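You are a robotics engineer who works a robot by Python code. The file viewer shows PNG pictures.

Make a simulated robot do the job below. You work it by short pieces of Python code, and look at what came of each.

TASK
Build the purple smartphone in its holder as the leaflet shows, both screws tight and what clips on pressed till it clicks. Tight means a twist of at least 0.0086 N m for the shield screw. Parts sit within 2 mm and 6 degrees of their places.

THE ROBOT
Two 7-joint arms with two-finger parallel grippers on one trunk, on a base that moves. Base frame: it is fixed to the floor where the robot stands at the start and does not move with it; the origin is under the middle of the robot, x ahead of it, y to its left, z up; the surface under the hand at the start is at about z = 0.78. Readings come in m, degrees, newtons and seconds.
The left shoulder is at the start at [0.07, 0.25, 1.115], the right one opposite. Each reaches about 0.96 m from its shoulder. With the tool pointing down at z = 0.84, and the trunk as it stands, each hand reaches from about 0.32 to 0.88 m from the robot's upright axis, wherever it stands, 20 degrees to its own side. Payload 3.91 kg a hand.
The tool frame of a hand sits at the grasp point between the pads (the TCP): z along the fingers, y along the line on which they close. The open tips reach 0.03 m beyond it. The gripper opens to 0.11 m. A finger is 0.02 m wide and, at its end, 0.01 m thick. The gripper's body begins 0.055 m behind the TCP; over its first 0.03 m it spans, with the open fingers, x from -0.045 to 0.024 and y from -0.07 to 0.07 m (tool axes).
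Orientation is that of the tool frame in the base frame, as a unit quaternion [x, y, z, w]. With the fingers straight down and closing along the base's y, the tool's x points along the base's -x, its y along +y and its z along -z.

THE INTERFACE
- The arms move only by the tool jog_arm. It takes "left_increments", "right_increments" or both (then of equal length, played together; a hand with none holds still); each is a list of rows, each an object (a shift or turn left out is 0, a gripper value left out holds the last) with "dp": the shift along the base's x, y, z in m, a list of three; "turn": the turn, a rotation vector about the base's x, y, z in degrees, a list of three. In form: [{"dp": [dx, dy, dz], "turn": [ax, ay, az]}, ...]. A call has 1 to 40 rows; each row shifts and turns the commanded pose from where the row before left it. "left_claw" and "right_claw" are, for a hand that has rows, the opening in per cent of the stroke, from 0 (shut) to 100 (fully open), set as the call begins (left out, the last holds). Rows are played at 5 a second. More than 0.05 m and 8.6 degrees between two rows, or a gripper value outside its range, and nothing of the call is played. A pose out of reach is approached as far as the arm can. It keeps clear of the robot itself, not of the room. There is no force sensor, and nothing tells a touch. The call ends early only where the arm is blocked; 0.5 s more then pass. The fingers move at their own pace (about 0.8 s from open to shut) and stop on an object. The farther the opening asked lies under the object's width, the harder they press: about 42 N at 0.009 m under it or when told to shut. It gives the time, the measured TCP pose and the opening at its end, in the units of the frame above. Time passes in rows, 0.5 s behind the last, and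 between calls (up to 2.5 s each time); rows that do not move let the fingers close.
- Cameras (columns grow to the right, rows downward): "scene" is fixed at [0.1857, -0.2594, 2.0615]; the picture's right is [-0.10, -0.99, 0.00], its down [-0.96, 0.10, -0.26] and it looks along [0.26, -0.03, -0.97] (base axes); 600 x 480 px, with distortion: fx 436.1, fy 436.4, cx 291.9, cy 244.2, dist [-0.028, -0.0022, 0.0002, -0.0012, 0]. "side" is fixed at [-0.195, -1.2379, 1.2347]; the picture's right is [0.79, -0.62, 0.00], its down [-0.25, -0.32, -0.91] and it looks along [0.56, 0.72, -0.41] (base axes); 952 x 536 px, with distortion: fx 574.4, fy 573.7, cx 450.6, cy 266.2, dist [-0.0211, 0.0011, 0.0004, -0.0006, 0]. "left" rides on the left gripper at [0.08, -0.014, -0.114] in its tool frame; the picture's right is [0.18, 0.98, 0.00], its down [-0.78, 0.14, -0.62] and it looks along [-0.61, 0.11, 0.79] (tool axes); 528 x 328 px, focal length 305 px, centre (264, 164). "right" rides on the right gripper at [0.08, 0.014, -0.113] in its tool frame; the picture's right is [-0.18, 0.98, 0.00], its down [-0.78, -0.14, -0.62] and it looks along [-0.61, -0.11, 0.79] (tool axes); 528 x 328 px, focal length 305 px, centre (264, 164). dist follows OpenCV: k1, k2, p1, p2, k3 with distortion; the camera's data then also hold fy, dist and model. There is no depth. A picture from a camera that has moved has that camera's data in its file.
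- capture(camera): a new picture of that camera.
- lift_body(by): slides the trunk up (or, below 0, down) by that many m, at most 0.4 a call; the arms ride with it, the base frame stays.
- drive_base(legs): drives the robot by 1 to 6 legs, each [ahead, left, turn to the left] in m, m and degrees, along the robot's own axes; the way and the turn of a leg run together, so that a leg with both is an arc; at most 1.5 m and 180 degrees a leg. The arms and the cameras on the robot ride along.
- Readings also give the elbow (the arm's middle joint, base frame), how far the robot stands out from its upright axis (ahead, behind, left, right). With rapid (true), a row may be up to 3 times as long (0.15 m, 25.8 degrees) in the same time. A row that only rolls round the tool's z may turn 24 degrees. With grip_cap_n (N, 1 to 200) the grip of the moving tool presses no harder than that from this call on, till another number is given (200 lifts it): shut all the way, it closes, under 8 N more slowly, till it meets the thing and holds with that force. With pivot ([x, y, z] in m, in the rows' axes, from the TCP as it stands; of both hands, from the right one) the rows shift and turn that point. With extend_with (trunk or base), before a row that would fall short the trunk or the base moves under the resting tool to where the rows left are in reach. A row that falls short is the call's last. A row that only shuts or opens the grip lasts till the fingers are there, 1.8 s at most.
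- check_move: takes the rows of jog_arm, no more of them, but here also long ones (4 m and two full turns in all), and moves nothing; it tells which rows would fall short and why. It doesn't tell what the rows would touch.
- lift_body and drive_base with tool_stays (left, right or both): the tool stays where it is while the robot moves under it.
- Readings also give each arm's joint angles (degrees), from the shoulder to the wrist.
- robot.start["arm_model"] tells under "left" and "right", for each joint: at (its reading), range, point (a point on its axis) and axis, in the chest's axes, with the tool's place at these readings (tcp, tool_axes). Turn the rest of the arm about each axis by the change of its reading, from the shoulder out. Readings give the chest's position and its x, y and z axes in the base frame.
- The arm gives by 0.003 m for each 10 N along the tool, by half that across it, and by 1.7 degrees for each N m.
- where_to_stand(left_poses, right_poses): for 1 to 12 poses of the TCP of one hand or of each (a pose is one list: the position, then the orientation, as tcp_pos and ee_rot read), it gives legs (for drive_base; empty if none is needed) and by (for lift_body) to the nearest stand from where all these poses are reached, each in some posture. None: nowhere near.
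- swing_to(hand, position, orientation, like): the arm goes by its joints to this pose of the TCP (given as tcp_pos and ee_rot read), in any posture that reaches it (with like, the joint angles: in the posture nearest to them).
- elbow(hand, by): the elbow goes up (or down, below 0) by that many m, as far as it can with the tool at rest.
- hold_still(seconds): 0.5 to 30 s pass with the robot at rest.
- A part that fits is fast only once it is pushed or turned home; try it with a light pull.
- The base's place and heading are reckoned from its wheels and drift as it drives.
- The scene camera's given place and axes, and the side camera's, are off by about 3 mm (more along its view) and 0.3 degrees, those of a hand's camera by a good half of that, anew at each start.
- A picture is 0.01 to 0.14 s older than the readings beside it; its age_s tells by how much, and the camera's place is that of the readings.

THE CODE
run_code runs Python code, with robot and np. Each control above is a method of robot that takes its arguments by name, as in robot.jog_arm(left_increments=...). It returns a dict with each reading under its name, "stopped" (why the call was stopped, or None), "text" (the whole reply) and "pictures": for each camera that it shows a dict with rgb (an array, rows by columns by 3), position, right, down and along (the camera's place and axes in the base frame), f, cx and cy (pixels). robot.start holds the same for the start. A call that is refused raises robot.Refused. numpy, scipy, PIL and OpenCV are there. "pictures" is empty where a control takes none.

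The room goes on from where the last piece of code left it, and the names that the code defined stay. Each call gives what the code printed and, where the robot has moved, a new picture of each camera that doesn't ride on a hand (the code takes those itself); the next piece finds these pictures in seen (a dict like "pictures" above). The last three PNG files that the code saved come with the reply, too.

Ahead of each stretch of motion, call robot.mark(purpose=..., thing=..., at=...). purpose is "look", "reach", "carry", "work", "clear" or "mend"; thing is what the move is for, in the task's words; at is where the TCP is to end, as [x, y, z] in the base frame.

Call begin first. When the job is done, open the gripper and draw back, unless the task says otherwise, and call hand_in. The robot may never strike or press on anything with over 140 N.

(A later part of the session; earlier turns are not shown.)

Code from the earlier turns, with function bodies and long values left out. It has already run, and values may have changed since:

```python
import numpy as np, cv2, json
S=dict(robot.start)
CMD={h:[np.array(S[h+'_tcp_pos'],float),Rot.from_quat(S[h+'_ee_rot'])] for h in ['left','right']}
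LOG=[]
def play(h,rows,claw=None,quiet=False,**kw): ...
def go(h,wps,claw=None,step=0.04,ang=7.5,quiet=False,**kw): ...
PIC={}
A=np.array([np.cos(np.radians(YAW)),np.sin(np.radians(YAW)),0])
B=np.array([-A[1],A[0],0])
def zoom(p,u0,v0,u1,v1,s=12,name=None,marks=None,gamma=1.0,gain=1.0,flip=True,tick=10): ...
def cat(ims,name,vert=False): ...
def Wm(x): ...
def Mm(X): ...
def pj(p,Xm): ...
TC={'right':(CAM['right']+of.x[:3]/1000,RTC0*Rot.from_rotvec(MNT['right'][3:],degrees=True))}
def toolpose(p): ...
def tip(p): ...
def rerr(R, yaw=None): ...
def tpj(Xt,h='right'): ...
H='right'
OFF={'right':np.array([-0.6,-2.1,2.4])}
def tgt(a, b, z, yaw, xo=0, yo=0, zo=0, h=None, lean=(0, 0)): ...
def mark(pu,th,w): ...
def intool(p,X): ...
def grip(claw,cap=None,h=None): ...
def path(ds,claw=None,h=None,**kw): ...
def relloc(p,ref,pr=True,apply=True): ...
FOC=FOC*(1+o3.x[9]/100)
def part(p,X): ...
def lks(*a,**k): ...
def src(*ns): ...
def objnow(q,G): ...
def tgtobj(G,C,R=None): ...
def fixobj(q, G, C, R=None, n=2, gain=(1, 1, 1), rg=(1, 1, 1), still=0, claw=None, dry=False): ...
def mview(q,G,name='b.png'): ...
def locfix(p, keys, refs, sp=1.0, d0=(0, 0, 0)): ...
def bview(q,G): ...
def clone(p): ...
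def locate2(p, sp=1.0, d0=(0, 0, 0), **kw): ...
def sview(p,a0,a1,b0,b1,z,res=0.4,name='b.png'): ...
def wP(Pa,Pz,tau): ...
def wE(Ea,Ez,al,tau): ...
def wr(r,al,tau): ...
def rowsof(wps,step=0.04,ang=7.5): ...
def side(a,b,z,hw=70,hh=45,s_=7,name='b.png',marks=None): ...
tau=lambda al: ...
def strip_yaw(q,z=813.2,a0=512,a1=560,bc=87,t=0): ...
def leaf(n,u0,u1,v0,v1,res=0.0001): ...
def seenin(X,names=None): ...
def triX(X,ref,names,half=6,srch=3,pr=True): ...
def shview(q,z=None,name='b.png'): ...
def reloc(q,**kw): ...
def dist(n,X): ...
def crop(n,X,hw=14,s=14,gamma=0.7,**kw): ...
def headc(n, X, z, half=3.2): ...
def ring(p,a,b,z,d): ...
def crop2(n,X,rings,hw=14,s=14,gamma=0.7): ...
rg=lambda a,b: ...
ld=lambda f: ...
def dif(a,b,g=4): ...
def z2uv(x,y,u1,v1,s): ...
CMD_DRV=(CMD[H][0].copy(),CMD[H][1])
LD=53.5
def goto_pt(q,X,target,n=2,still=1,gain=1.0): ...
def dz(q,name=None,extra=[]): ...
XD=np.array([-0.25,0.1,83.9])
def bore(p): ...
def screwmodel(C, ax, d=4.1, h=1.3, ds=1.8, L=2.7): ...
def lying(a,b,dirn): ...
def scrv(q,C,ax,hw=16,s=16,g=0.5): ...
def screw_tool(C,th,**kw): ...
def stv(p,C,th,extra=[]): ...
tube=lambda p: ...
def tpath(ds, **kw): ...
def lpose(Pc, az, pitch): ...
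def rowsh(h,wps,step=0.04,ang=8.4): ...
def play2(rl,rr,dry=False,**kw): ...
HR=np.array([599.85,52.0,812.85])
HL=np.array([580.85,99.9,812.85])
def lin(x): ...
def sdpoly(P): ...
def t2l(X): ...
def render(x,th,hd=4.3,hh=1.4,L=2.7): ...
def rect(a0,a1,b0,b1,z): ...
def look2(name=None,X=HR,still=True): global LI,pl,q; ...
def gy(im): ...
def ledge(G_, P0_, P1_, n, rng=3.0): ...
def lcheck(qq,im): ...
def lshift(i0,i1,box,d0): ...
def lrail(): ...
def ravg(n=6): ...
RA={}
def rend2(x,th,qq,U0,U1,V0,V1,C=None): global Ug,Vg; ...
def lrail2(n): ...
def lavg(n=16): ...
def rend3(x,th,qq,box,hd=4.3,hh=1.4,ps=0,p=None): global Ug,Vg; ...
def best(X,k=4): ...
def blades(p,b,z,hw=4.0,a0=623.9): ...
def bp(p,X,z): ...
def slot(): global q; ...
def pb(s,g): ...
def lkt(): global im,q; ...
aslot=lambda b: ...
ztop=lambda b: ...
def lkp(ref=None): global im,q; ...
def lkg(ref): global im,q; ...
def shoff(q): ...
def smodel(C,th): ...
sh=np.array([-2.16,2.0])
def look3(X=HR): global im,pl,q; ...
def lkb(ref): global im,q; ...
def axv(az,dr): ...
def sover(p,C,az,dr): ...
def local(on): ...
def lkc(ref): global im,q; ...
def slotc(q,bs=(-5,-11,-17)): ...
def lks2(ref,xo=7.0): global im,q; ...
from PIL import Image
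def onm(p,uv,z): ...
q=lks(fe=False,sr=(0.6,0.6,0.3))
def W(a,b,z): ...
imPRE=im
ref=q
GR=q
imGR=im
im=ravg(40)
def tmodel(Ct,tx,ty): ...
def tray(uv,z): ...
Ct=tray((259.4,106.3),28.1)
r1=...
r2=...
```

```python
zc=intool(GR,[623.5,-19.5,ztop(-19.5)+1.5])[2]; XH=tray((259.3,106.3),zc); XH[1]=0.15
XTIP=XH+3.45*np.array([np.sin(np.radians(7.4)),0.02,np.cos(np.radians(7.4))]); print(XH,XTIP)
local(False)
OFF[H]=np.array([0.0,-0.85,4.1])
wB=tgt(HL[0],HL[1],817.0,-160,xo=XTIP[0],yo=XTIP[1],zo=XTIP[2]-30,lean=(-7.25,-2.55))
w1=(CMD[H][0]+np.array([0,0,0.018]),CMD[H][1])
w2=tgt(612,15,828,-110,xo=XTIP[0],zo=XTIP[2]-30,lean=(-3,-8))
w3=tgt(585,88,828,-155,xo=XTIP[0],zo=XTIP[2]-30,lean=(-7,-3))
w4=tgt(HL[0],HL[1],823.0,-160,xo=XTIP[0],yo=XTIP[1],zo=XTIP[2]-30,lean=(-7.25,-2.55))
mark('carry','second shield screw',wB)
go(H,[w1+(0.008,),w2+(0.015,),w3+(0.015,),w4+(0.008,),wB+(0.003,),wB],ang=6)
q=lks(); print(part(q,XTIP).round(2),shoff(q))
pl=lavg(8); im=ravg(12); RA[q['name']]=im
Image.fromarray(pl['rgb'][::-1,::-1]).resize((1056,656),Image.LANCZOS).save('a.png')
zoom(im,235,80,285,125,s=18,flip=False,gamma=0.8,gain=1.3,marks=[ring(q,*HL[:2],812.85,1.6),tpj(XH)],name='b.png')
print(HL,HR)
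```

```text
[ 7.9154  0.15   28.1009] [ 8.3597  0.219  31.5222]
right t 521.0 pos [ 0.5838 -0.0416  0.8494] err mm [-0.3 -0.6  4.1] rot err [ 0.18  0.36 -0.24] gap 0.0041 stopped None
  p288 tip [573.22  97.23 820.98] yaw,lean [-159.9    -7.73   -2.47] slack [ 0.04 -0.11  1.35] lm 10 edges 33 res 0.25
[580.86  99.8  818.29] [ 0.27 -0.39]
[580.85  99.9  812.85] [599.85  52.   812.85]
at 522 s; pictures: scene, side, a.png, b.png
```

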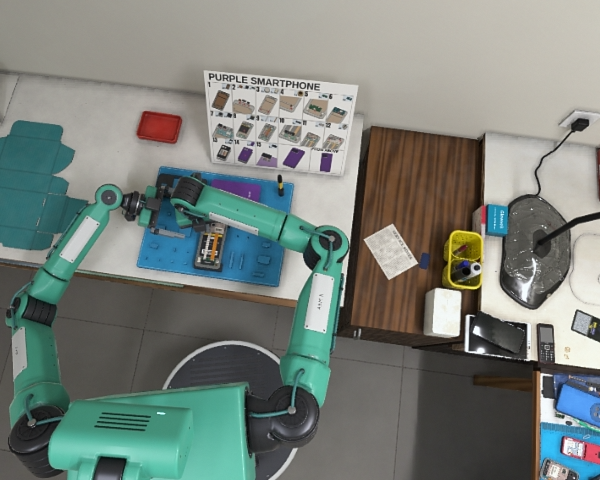

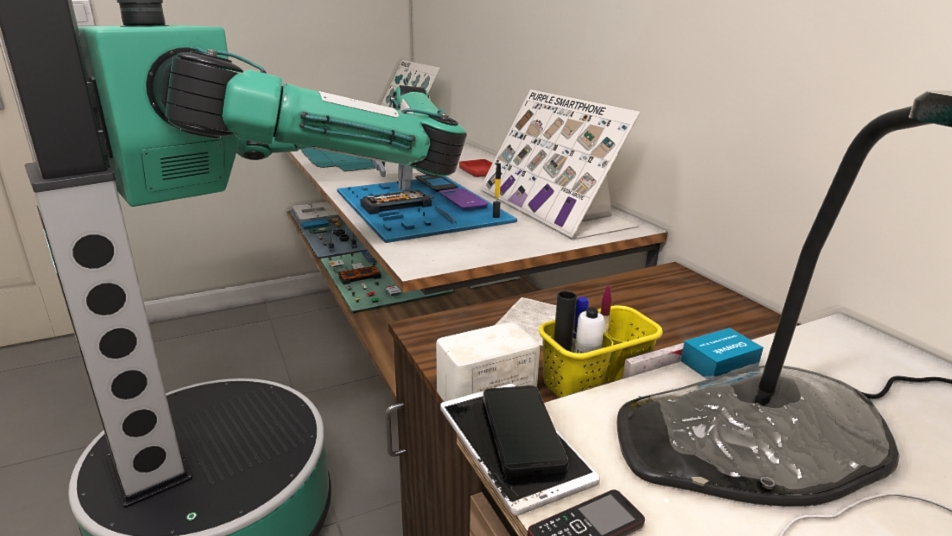

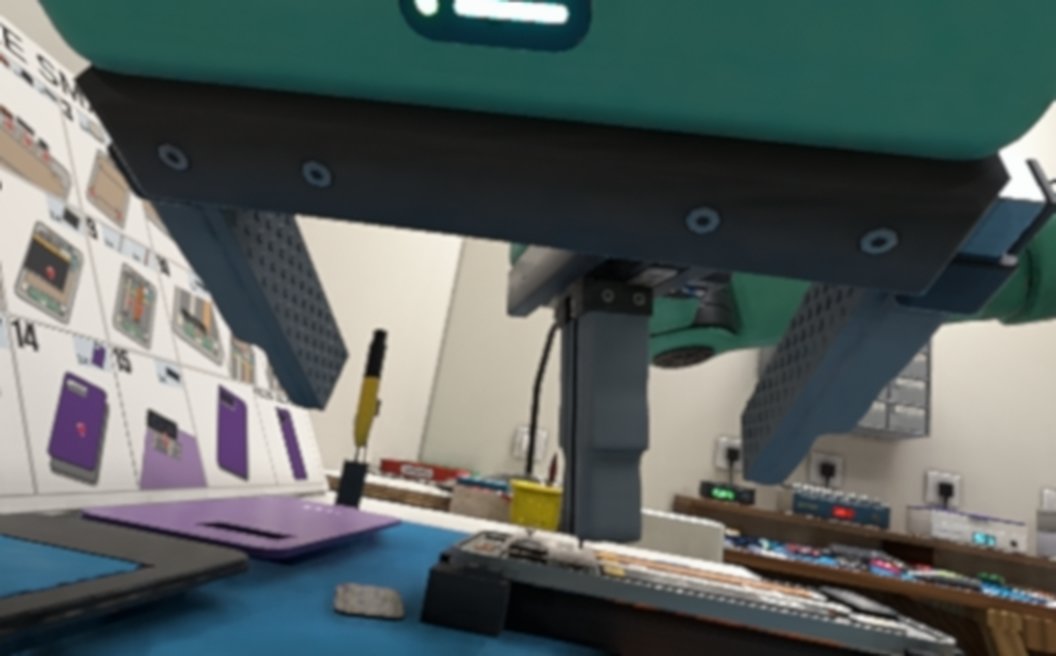

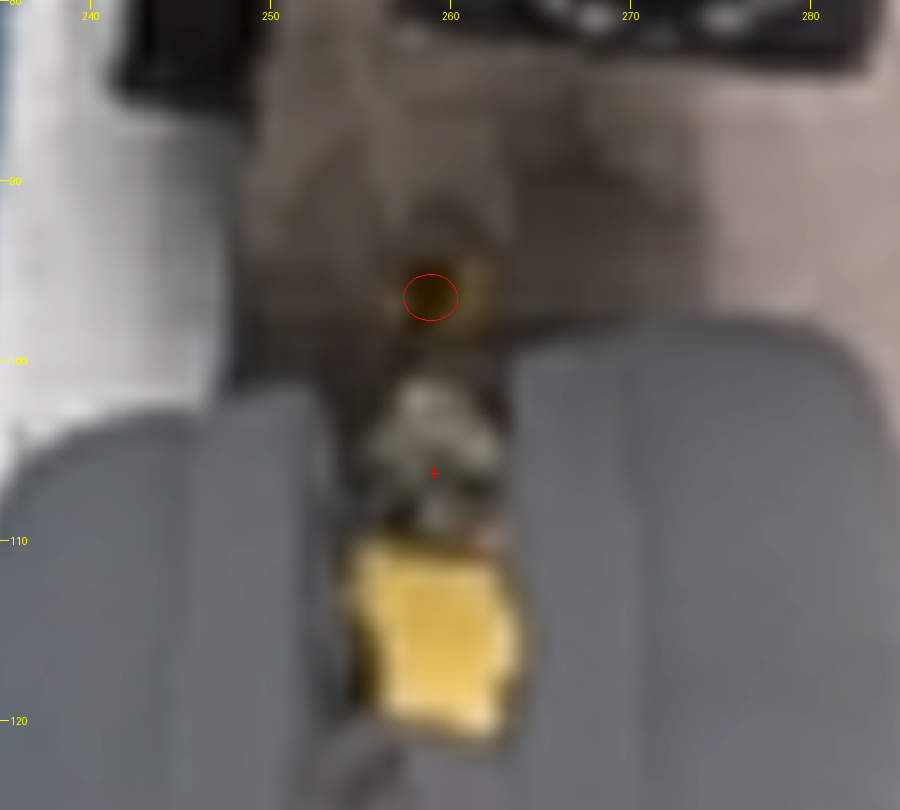

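```python
pl=lavg(30)
uvt=pj(pl,part(q,XTIP)); print(uvt,pj(pl,HL),sh)
u,v=(uvt+sh).round().astype(int)
fing=[pj(pl,np.array([part(q,[x_,y_,z_]) for x_,z_ in ((-10,10),(-10,29.15),(10,29.15),(10,10))]))+sh for y_ in (-12.5,12.5,2,-2)]
cat([zoom(pl,u-18,v-16,u+18,v+14,s=15,gamma=0.7,marks=m) for m in (None,fing+[pj(pl,r_)+sh for r_ in screwmodel(part(q,XH),[0,0,-1],4.1,1.3,1.6,2.8)]+[ring(pl,*HL,2.2)+sh])],'a.png');
tx=tmodel(XH,7.4,1)
cat([zoom(im,249,92,270,114,s=22,flip=False,gamma=0.8,gain=1.6,marks=m) for m in (None,tx)],'b.png');
```

```text
[240.8872  55.1451] [242.1221  46.4311] [-2.16  2.  ]
at 522 s; pictures: a.png, b.png
```

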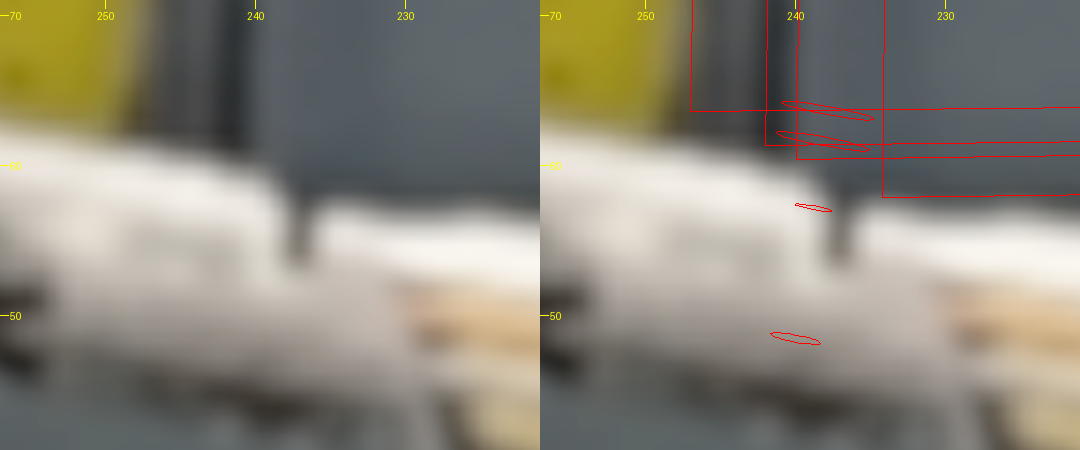

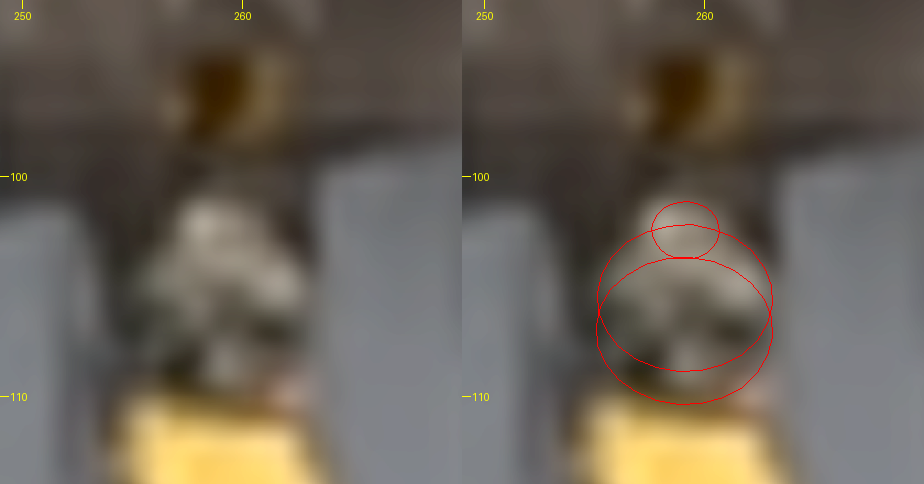

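```python
sh=np.array([237.2,54.2])-uvt; print(sh)
ref=q
goto_pt(q,XTIP,(580.95,99.88,813.6),n=3)
def look4(X):
    global q,pl,im
    q=lks(); pl=lavg(12); PIC['l_'+q['name']]=pl; im=ravg(12); RA[q['name']]=im
    print('  screw tip',part(q,XTIP).round(2),'gap',S['right_finger_gap'],'shield',shoff(q))
    u,v=(pj(pl,X)+sh).round().astype(int)
    cat([zoom(pl,u-12,v-7,u+12,v+17,s=21,gamma=0.8,marks=[ring(pl,*X,2.2)+sh,pj(pl,part(q,XTIP))+sh]),zoom(im,247,92,271,116,s=21,flip=False,gamma=0.7,gain=1.3,marks=[ring(q,*X,2.4),tpj(XH)])],'a.png')
look4(HL)
```

```text
[-3.6872 -0.9451]
  move [ 0.09  0.08 -4.69]
  p289 tip [573.13  97.01 816.42] yaw,lean [-159.91   -7.64   -2.43] slack [-0.14 -0.4   1.48] lm 10 edges 31 res 0.4
  screw tip [580.78  99.59 813.74] gap 0.0041 shield [ 0.27 -0.45]
at 523 s; pictures: scene, side, a.png
```

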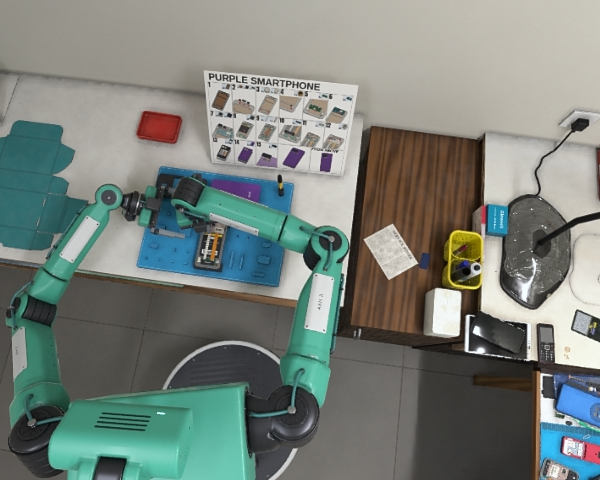

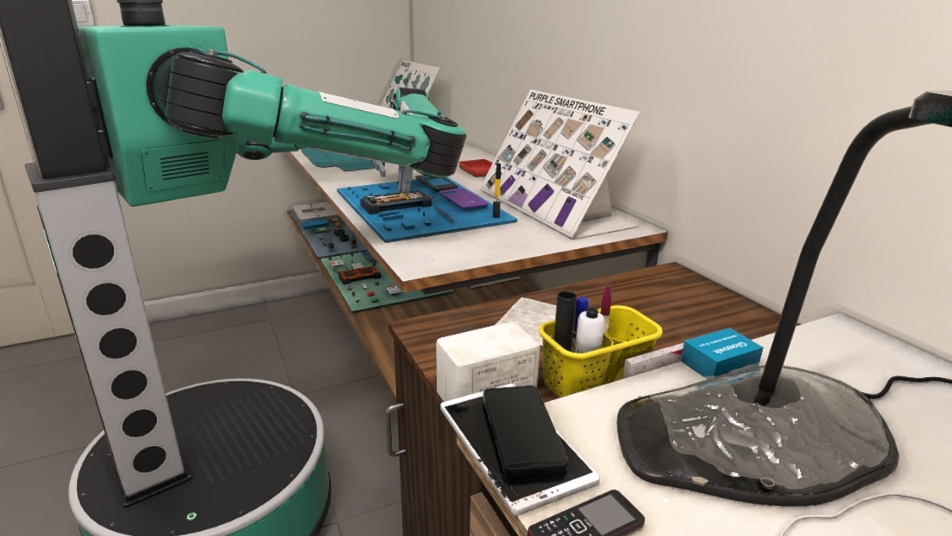

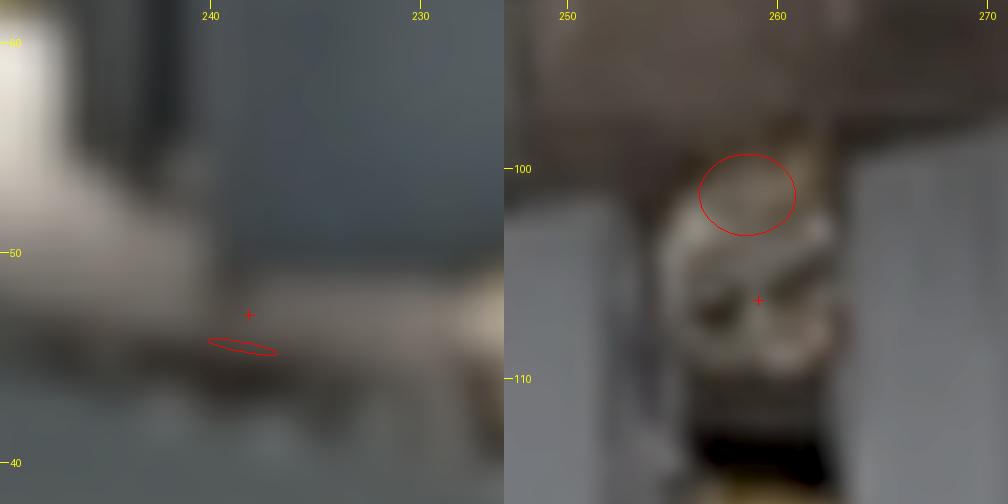

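```python
im=ravg(40); RA[q['name']]=im; pl=lavg(30); PIC['l_'+q['name']]=pl
r1=cat([zoom(RA[k],249,94,270,115,s=12,flip=False,gamma=0.8,gain=1.5) for k in ('p255','p256','p257','p259')],'a.png')
r2=cat([zoom(RA[k],249,94,270,115,s=12,flip=False,gamma=0.8,gain=1.5,marks=m) for k,m in (('p287',None),('p288',None),('p289',None),('p289',tmodel(XH,7.4,1)))],'a.png')
cat([r1,r2],'a.png',True)
zoom(pl,215,36,265,66,s=20,gamma=0.7,gain=1.2,name='b.png');
```

```text
at 523 s; pictures: a.png, b.png
```

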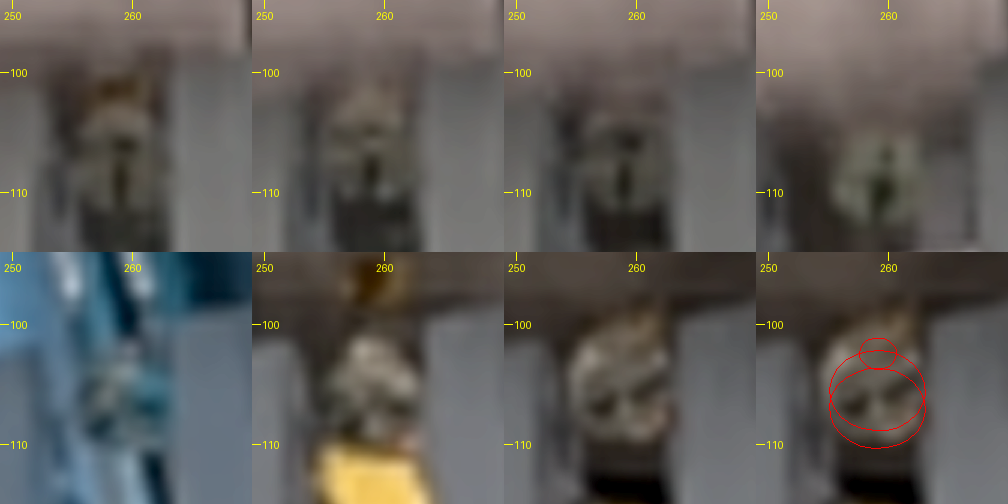

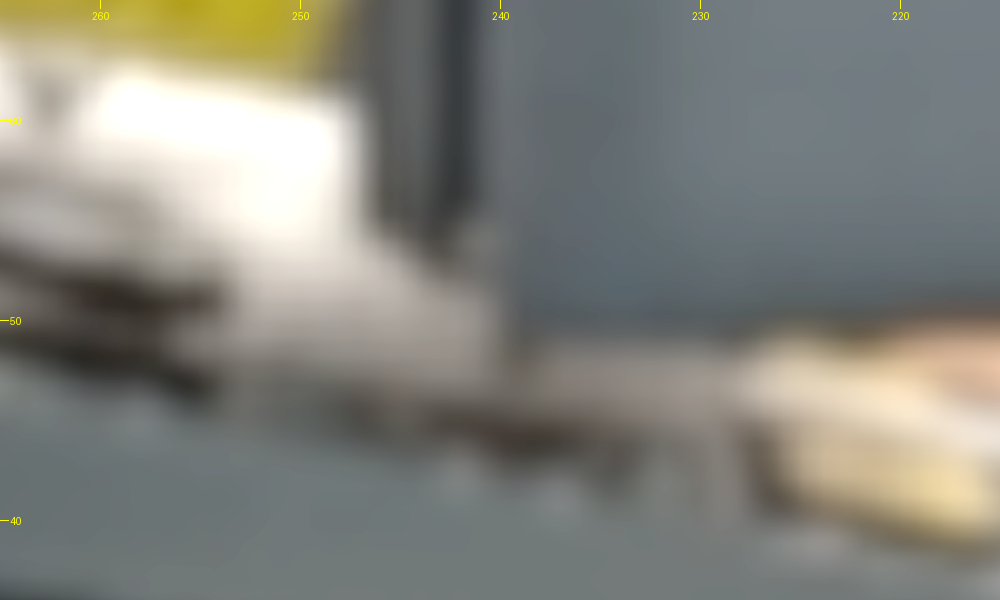

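```python
def fine(da,db,dz,L=31.5,n=2):
    # sideways by a small turn about the TCP (no 1 mm steps), up and down by a shift
    rv=np.degrees(A*db/L-B*da/L)
    play(H,[{'dp':[0,0,0],'turn':rv.tolist()}]*int(abs(da)+abs(db)>0)+[{'dp':[0,0,dz/1000/n]}]*n*int(dz!=0)+[{'dp':[0,0,0]}],None,True)
ref=q
fine(0.12,0.22,-1.1)
look4(HL); relloc(q,ref); print(part(q,XTIP).round(2))
```

```text
p290 tip [573.24  97.15 814.71] yaw,lean [-160.02   -7.24   -2.05] slack [-0.14 -0.47  0.89] lm 10 edges 30 res 0.52
  screw tip [580.91  99.73 812.1 ] gap 0.0041 shield [ 0.29 -0.44]
 rel: n 150 med 1.1 tip [573.15  97.11 814.63] lean [-160.     -7.37   -2.04] moved [ 0.01  0.1  -1.79] slack [-0.1  -0.11 -0.67]
[580.81  99.69 812.01]
at 524 s; pictures: scene, side, a.png
```

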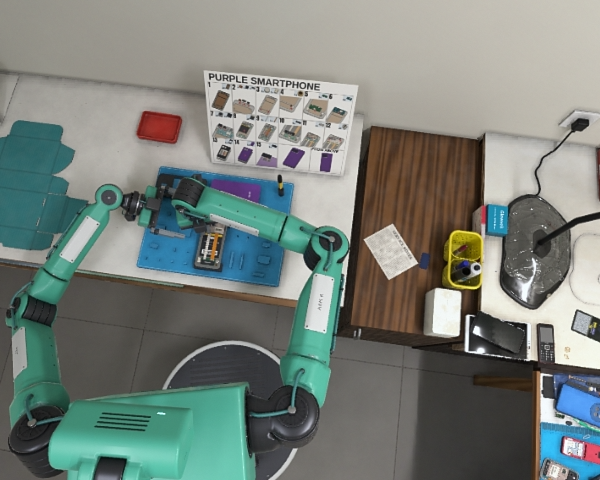

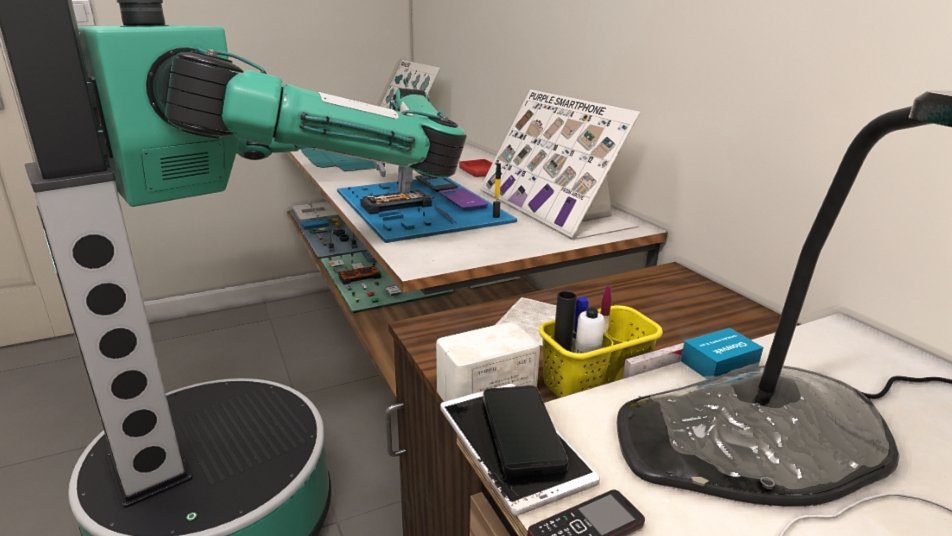

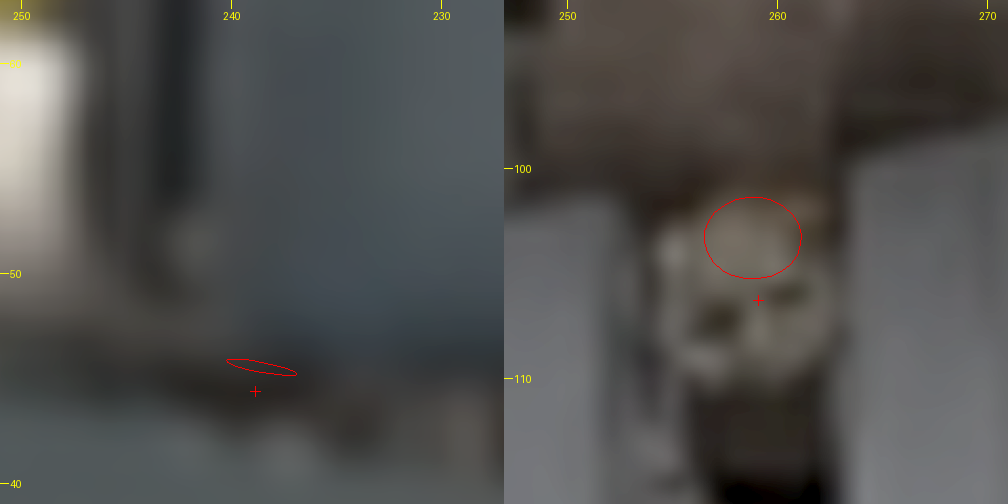

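```python
ref=q
fine(0.15,0.05,-0.7)
look4(HL); relloc(q,ref); print(part(q,XTIP).round(2))
```

```text
p291 tip [573.25  97.16 814.73] yaw,lean [-160.02   -7.26   -2.05] slack [-0.28 -0.51  1.63] lm 10 edges 30 res 0.52
  screw tip [580.91  99.74 812.12] gap 0.0041 shield [ 0.29 -0.44]
 rel: n 152 med 0.17 tip [573.15  97.11 814.63] lean [-160.     -7.36   -2.05] moved [-0.  0.  0.] slack [-0.14 -0.04  0.72]
[580.81  99.7  812.01]
at 526 s; pictures: scene, side, a.png
```

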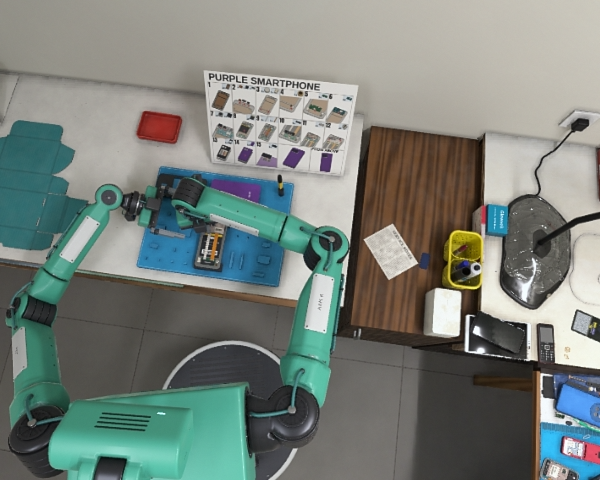

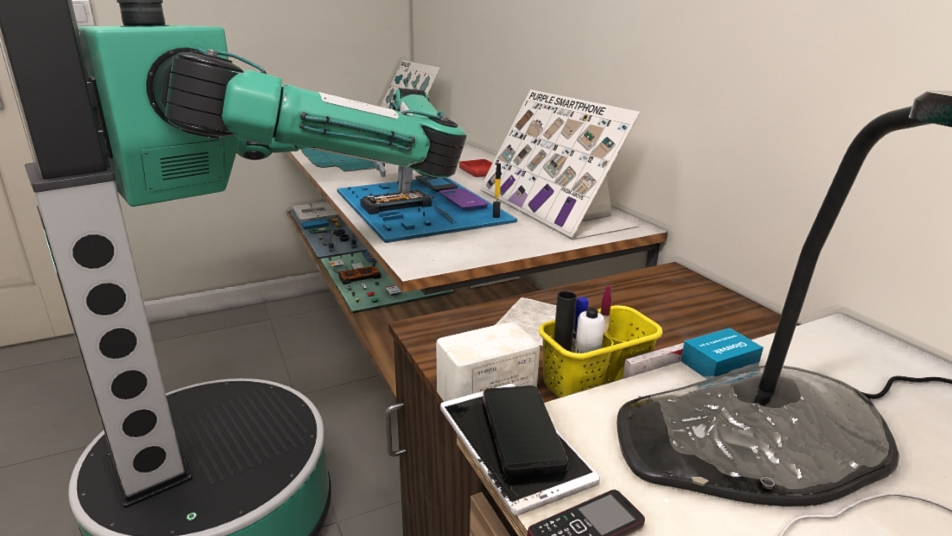

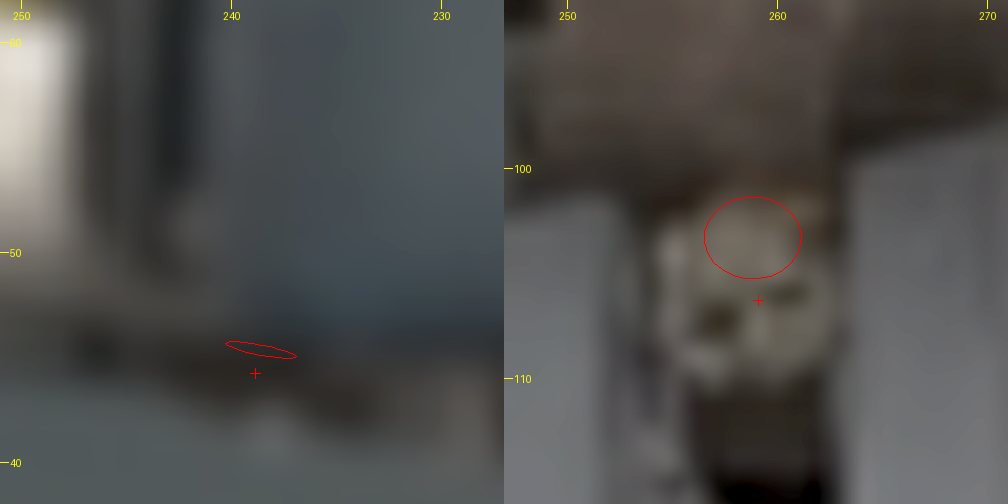

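```python
ref=q
fine(0.12,0.03,-0.45,n=1)
look4(HL); relloc(q,ref); print(part(q,XTIP).round(2))
```

```text
p292 tip [573.26  97.16 814.67] yaw,lean [-160.03   -6.8    -2.03] slack [-0.38 -0.54  2.03] lm 10 edges 30 res 0.62
  screw tip [580.95  99.74 812.12] gap 0.0041 shield [ 0.2  -0.51]
 rel: n 148 med 0.75 tip [573.11  97.11 814.48] lean [-160.     -6.91   -2.08] moved [-0.03 -0.   -0.16] slack [-0.15 -0.03  0.31]
[580.79  99.69 811.92]
at 527 s; pictures: scene, side, a.png
```

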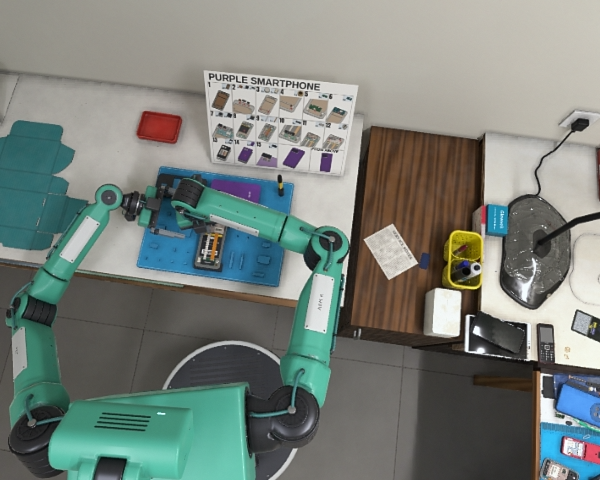

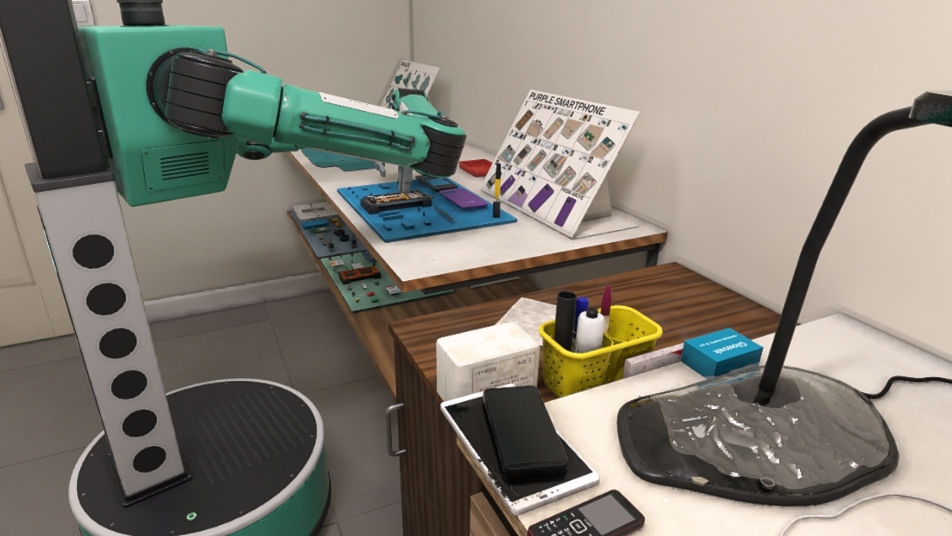

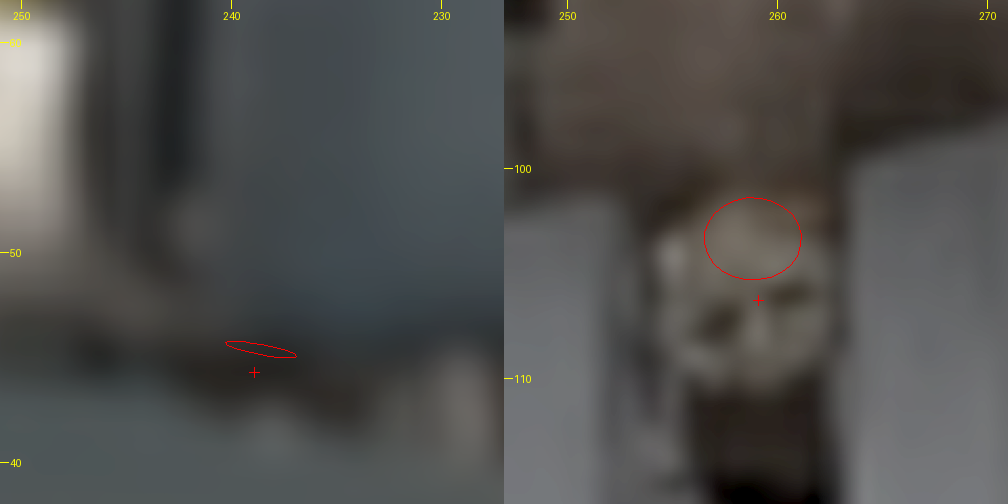

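```python
ref=q
mark('clear','second shield screw',(CMD[H][0],CMD[H][1]))
grip(7.5,5)
look4(HL); relloc(q,ref)
im=ravg(40); RA[q['name']]=im
Cb=np.array([581.1,99.8,815.1])
cat([zoom(im,248,94,272,118,s=21,flip=False,gamma=0.8,gain=1.5,marks=m) for m in (None,[pj(q,r_) for r_ in screwmodel(Cb,[0,0,-1],4.1,1.3,1.6,1.6)])],'b.png');
```

```text
gap 0.0086 t 527.5
  p293 tip [573.14  97.18 814.55] yaw,lean [-159.99   -6.84   -1.84] slack [-0.51 -0.52  1.92] lm 10 edges 29 res 0.56
  screw tip [580.82  99.77 812.01] gap 0.0085 shield [ 0.54 -0.68]
 rel: n 136 med 1.03 tip [573.    97.15 814.48] lean [-159.96   -6.94   -1.83] moved [-0.11  0.04  0.  ] slack [-0.11  0.04  0.  ]
at 528 s; pictures: scene, side, a.png, b.png
```

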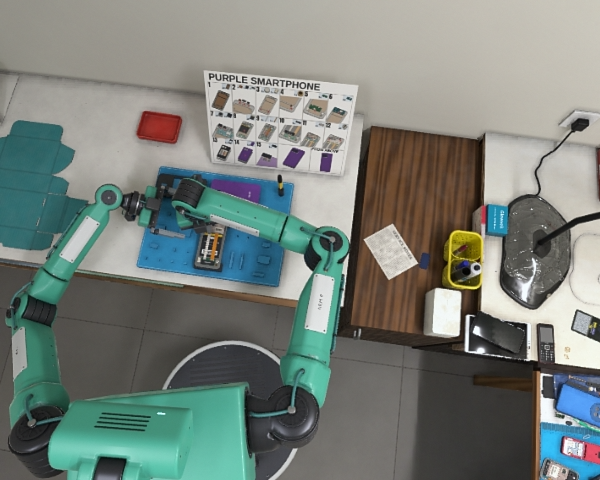

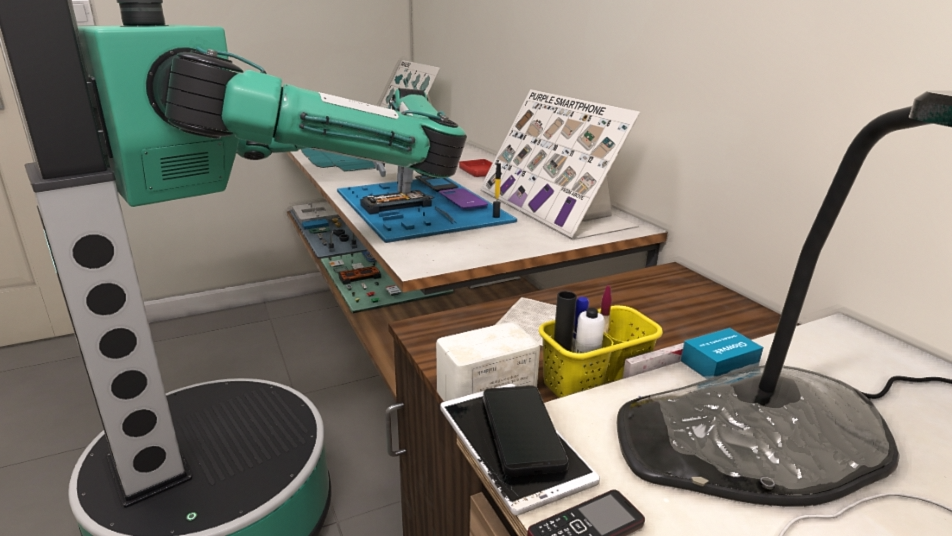

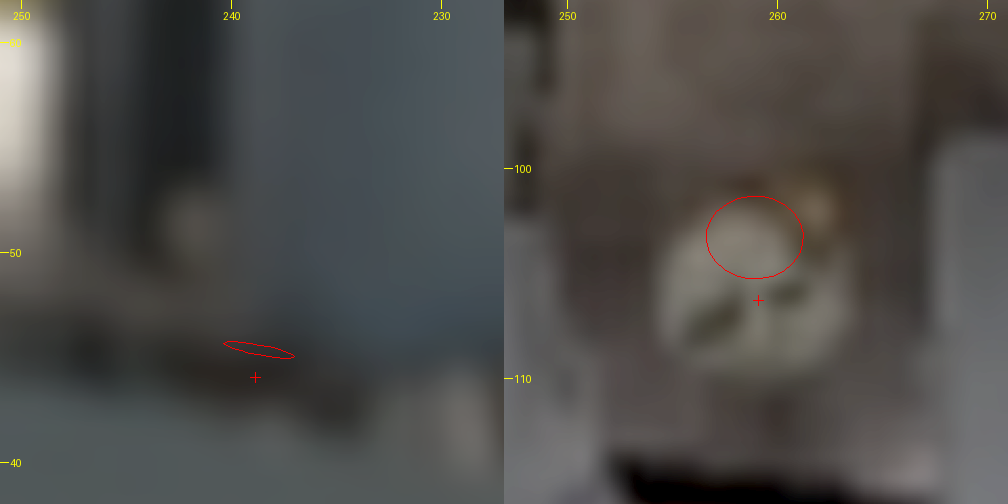

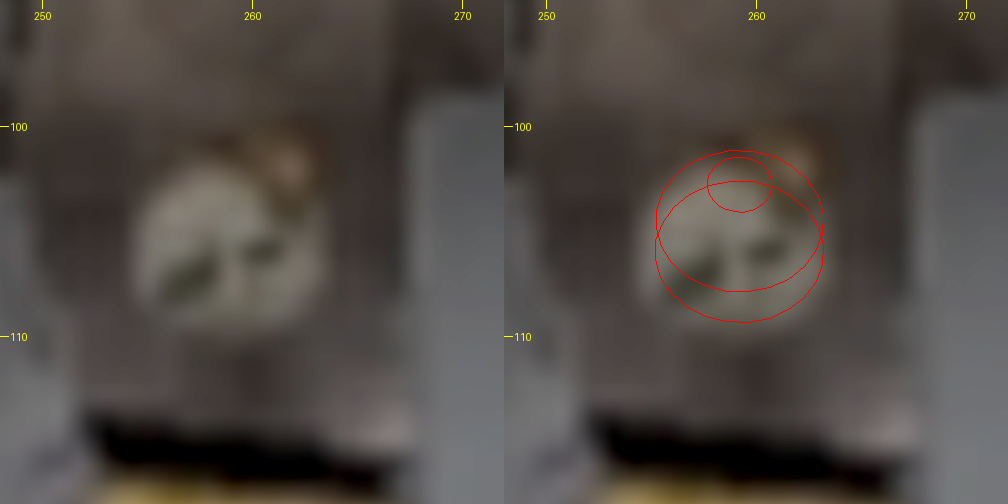

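```python
print(CMD_DRV[0],rerr(CMD_DRV[1]),Mm(CMD_DRV[0]))
for k,p in PIC.items():
    if k.startswith('p') and k[1:].isdigit() and 'cmd' in p:
        c=Mm(p['cmd'][0])
        if c[0]>690 and c[1]<-60: print(k,'cmd',c.round(2),'read-cmd',(Mm(p['tcp'])-c).round(1),'tip',tip(p).round(2),rerr(toolpose(p)[1]).round(1),p['gap'])
for i,l in enumerate(LOG):
    c=Mm(l[1])
    if l[0]=='right' and c[0]>690 and c[1]<-60: print(i,c.round(2),(Mm(l[3])-c).round(1),l[5],l[6])
print(XD,LD); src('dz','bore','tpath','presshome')
print([(Mm(l[3])-Mm(l[1])).round(1).tolist() for l in LOG[-8:]])
```

```text
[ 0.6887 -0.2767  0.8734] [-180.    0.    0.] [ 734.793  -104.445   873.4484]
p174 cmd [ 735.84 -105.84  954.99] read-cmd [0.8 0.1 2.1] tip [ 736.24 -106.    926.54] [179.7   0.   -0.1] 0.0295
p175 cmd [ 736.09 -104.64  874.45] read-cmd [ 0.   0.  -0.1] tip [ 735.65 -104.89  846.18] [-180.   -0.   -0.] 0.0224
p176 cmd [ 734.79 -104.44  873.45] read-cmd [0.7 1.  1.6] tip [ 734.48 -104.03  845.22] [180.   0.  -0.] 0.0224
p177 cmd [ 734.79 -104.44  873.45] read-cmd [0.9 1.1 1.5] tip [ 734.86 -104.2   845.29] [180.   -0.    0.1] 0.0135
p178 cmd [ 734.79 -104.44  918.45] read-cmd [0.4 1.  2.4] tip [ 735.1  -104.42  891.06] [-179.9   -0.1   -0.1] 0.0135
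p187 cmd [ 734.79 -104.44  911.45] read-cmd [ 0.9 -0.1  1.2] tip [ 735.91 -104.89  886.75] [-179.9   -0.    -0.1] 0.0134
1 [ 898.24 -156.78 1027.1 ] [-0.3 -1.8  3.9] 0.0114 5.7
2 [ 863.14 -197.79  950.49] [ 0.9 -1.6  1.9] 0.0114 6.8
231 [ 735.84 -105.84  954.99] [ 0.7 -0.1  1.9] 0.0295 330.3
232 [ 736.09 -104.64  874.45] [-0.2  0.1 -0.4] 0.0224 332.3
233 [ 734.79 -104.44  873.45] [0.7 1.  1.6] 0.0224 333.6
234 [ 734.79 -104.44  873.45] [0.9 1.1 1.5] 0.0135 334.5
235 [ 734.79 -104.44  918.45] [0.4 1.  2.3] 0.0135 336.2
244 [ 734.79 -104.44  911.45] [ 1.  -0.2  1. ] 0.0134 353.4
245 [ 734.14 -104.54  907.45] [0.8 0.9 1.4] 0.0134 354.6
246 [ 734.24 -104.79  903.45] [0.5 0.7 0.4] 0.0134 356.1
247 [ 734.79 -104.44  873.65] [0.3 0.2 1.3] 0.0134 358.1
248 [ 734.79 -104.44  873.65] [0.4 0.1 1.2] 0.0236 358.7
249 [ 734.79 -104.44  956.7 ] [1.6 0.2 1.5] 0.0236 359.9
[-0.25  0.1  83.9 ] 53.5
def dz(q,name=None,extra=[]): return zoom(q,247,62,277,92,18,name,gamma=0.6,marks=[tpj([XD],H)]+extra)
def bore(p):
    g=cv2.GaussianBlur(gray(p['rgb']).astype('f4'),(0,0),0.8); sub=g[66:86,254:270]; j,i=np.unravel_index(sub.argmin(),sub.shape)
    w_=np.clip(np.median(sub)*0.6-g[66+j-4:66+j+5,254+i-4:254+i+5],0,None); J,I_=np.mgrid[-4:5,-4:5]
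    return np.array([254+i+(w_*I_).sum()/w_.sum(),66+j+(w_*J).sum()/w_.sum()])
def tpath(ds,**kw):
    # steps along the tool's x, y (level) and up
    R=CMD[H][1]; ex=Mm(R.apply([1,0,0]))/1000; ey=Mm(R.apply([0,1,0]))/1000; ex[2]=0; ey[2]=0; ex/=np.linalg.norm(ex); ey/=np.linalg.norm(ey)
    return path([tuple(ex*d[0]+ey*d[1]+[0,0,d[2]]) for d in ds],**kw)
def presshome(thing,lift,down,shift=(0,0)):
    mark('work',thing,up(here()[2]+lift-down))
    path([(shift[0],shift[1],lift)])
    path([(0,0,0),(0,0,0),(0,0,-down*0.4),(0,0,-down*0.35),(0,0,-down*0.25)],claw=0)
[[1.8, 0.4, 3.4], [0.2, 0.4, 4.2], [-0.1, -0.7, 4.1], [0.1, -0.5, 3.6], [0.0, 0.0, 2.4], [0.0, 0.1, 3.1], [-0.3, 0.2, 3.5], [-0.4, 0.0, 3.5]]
at 528 s; pictures: none, as the robot has not moved
```

```python
pD=CMD_DRV[0]+Wm([0.2,0.5,-2.0]); wD=(pD,CMD_DRV[1])
wD1=(pD+np.array([0,0,0.082]),CMD_DRV[1])
mark('clear','second shield screw',(CMD[H][0]+np.array([0,0,0.012]),CMD[H][1]))
path([(0,0,2),(0,0,4),(0,0,6)])
mark('reach','screwdriver',wD)
go(H,[tgt(590,80,865,-165,lean=(-4,-1))+(0.025,),tgt(660,-10,922,-175)+(0.04,),tgt(715,-80,930,-180)+(0.035,),wD1+(0.02,),wD1],claw=24)
q=lks(); 
pl=lavg(30); PIC['l_free']=pl
def lview(pl,X,s=20,marks=None,hw=14):
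    u,v=(pj(pl,X)+sh).round().astype(int); return zoom(pl,u-hw,v-8,u+hw,v+14,s=s,gamma=0.8,gain=1.1,marks=marks)
cat([lview(pl,X,marks=m) for X,m in ((HL,None),(HR,None))],'a.png')
cat([Image.fromarray(PIC['p174']['rgb']),Image.fromarray(q['rgb'])],'b.png');
```

```text
right t 532.3 pos [ 0.6887 -0.2763  0.9594] err mm [-0.3 -0.   6. ] rot err [0.4  0.41 0.02] gap 0.0261 stopped None
  p294 tip [ 735.07 -104.79  927.49] yaw,lean [179.99   0.05  -0.01] slack [ 0.08 -0.   -0.06] lm 0 edges 2 res 0.7
at 533 s; pictures: scene, side, a.png, b.png
```

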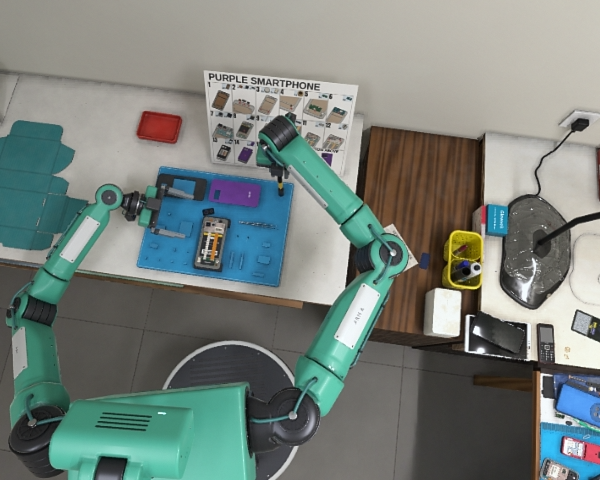

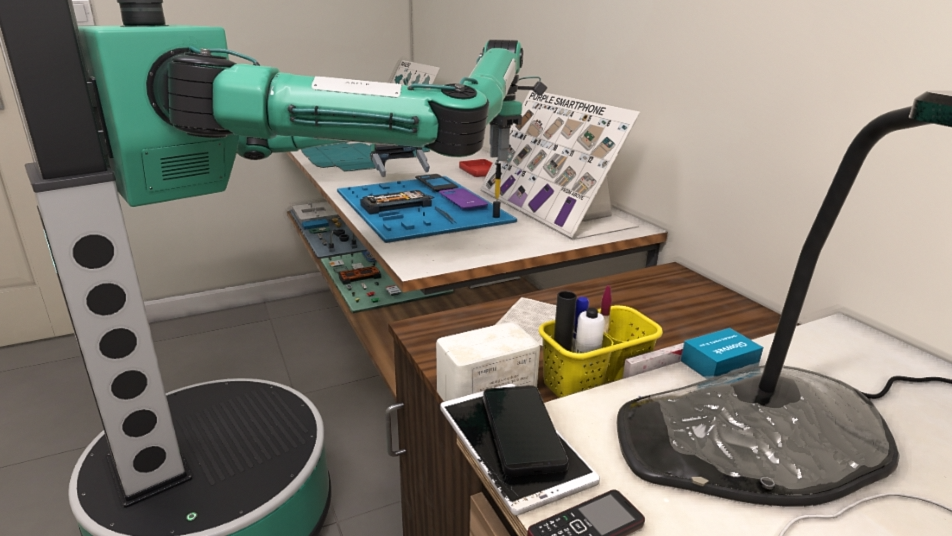

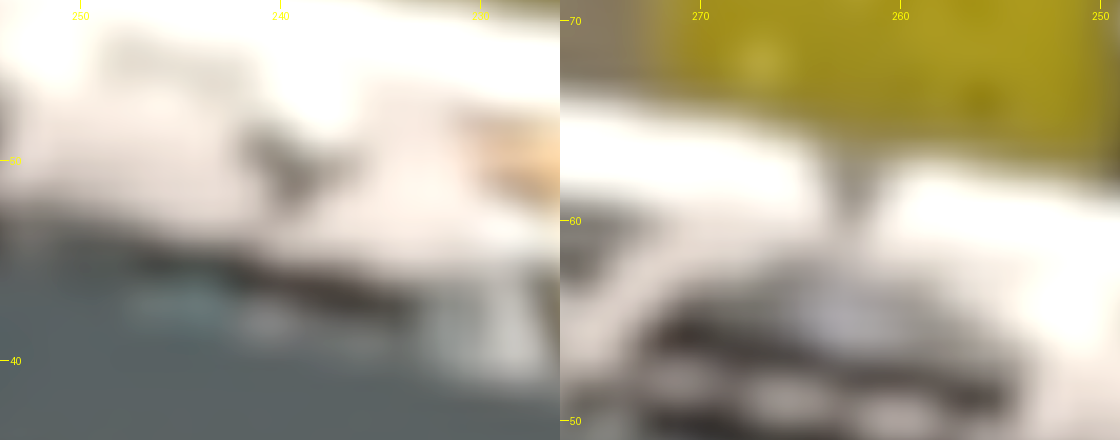

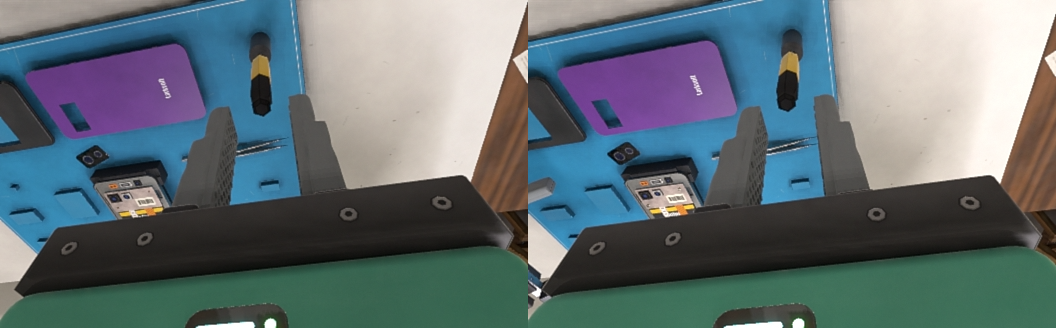

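```python
p174=PIC['p174']
hold174=p174.get('held'); p174['held']=np.array([[245,28],[277,28],[277,120],[245,120]])
import copy
pc=dict(q); 
# allow for the drift of the commanded pose
pc['cmd']=(q['cmd'][0]+Wm([0,0,3.5]),q['cmd'][1])
pc=relloc(pc,p174); p174['held']=hold174
print(tip(p174),tip(pc))
im=ravg(10)
ax_=lambda p:[pj(p,np.array([[735,-104.3,z_] for z_ in (789,824.5,917)]))]
cat([zoom(p174,240,25,285,125,s=8,flip=False,gamma=0.7,marks=ax_(p174)),zoom(im,240,25,285,125,s=8,flip=False,gamma=0.7,marks=ax_(pc)),zoom(PIC['p176'],225,60,305,160,s=8,flip=False,gamma=0.7)],'a.png');
sc=seen['side']; ss=seen['scene']
cat([zoom(sc,480,150,520,225,s=9,flip=False),zoom(ss,265,160,300,205,s=15,flip=False)],'b.png');
```

```text
rel: n 83 med 1.72 tip [ 735.25 -103.32  928.08] lean [179.9   -0.03   0.36] moved [-0.99  2.67  1.54] slack [-0.15  0.78 -0.42]
[ 736.2429 -105.996   926.5368] [ 735.2518 -103.325   928.0789]
at 533 s; pictures: a.png, b.png
```

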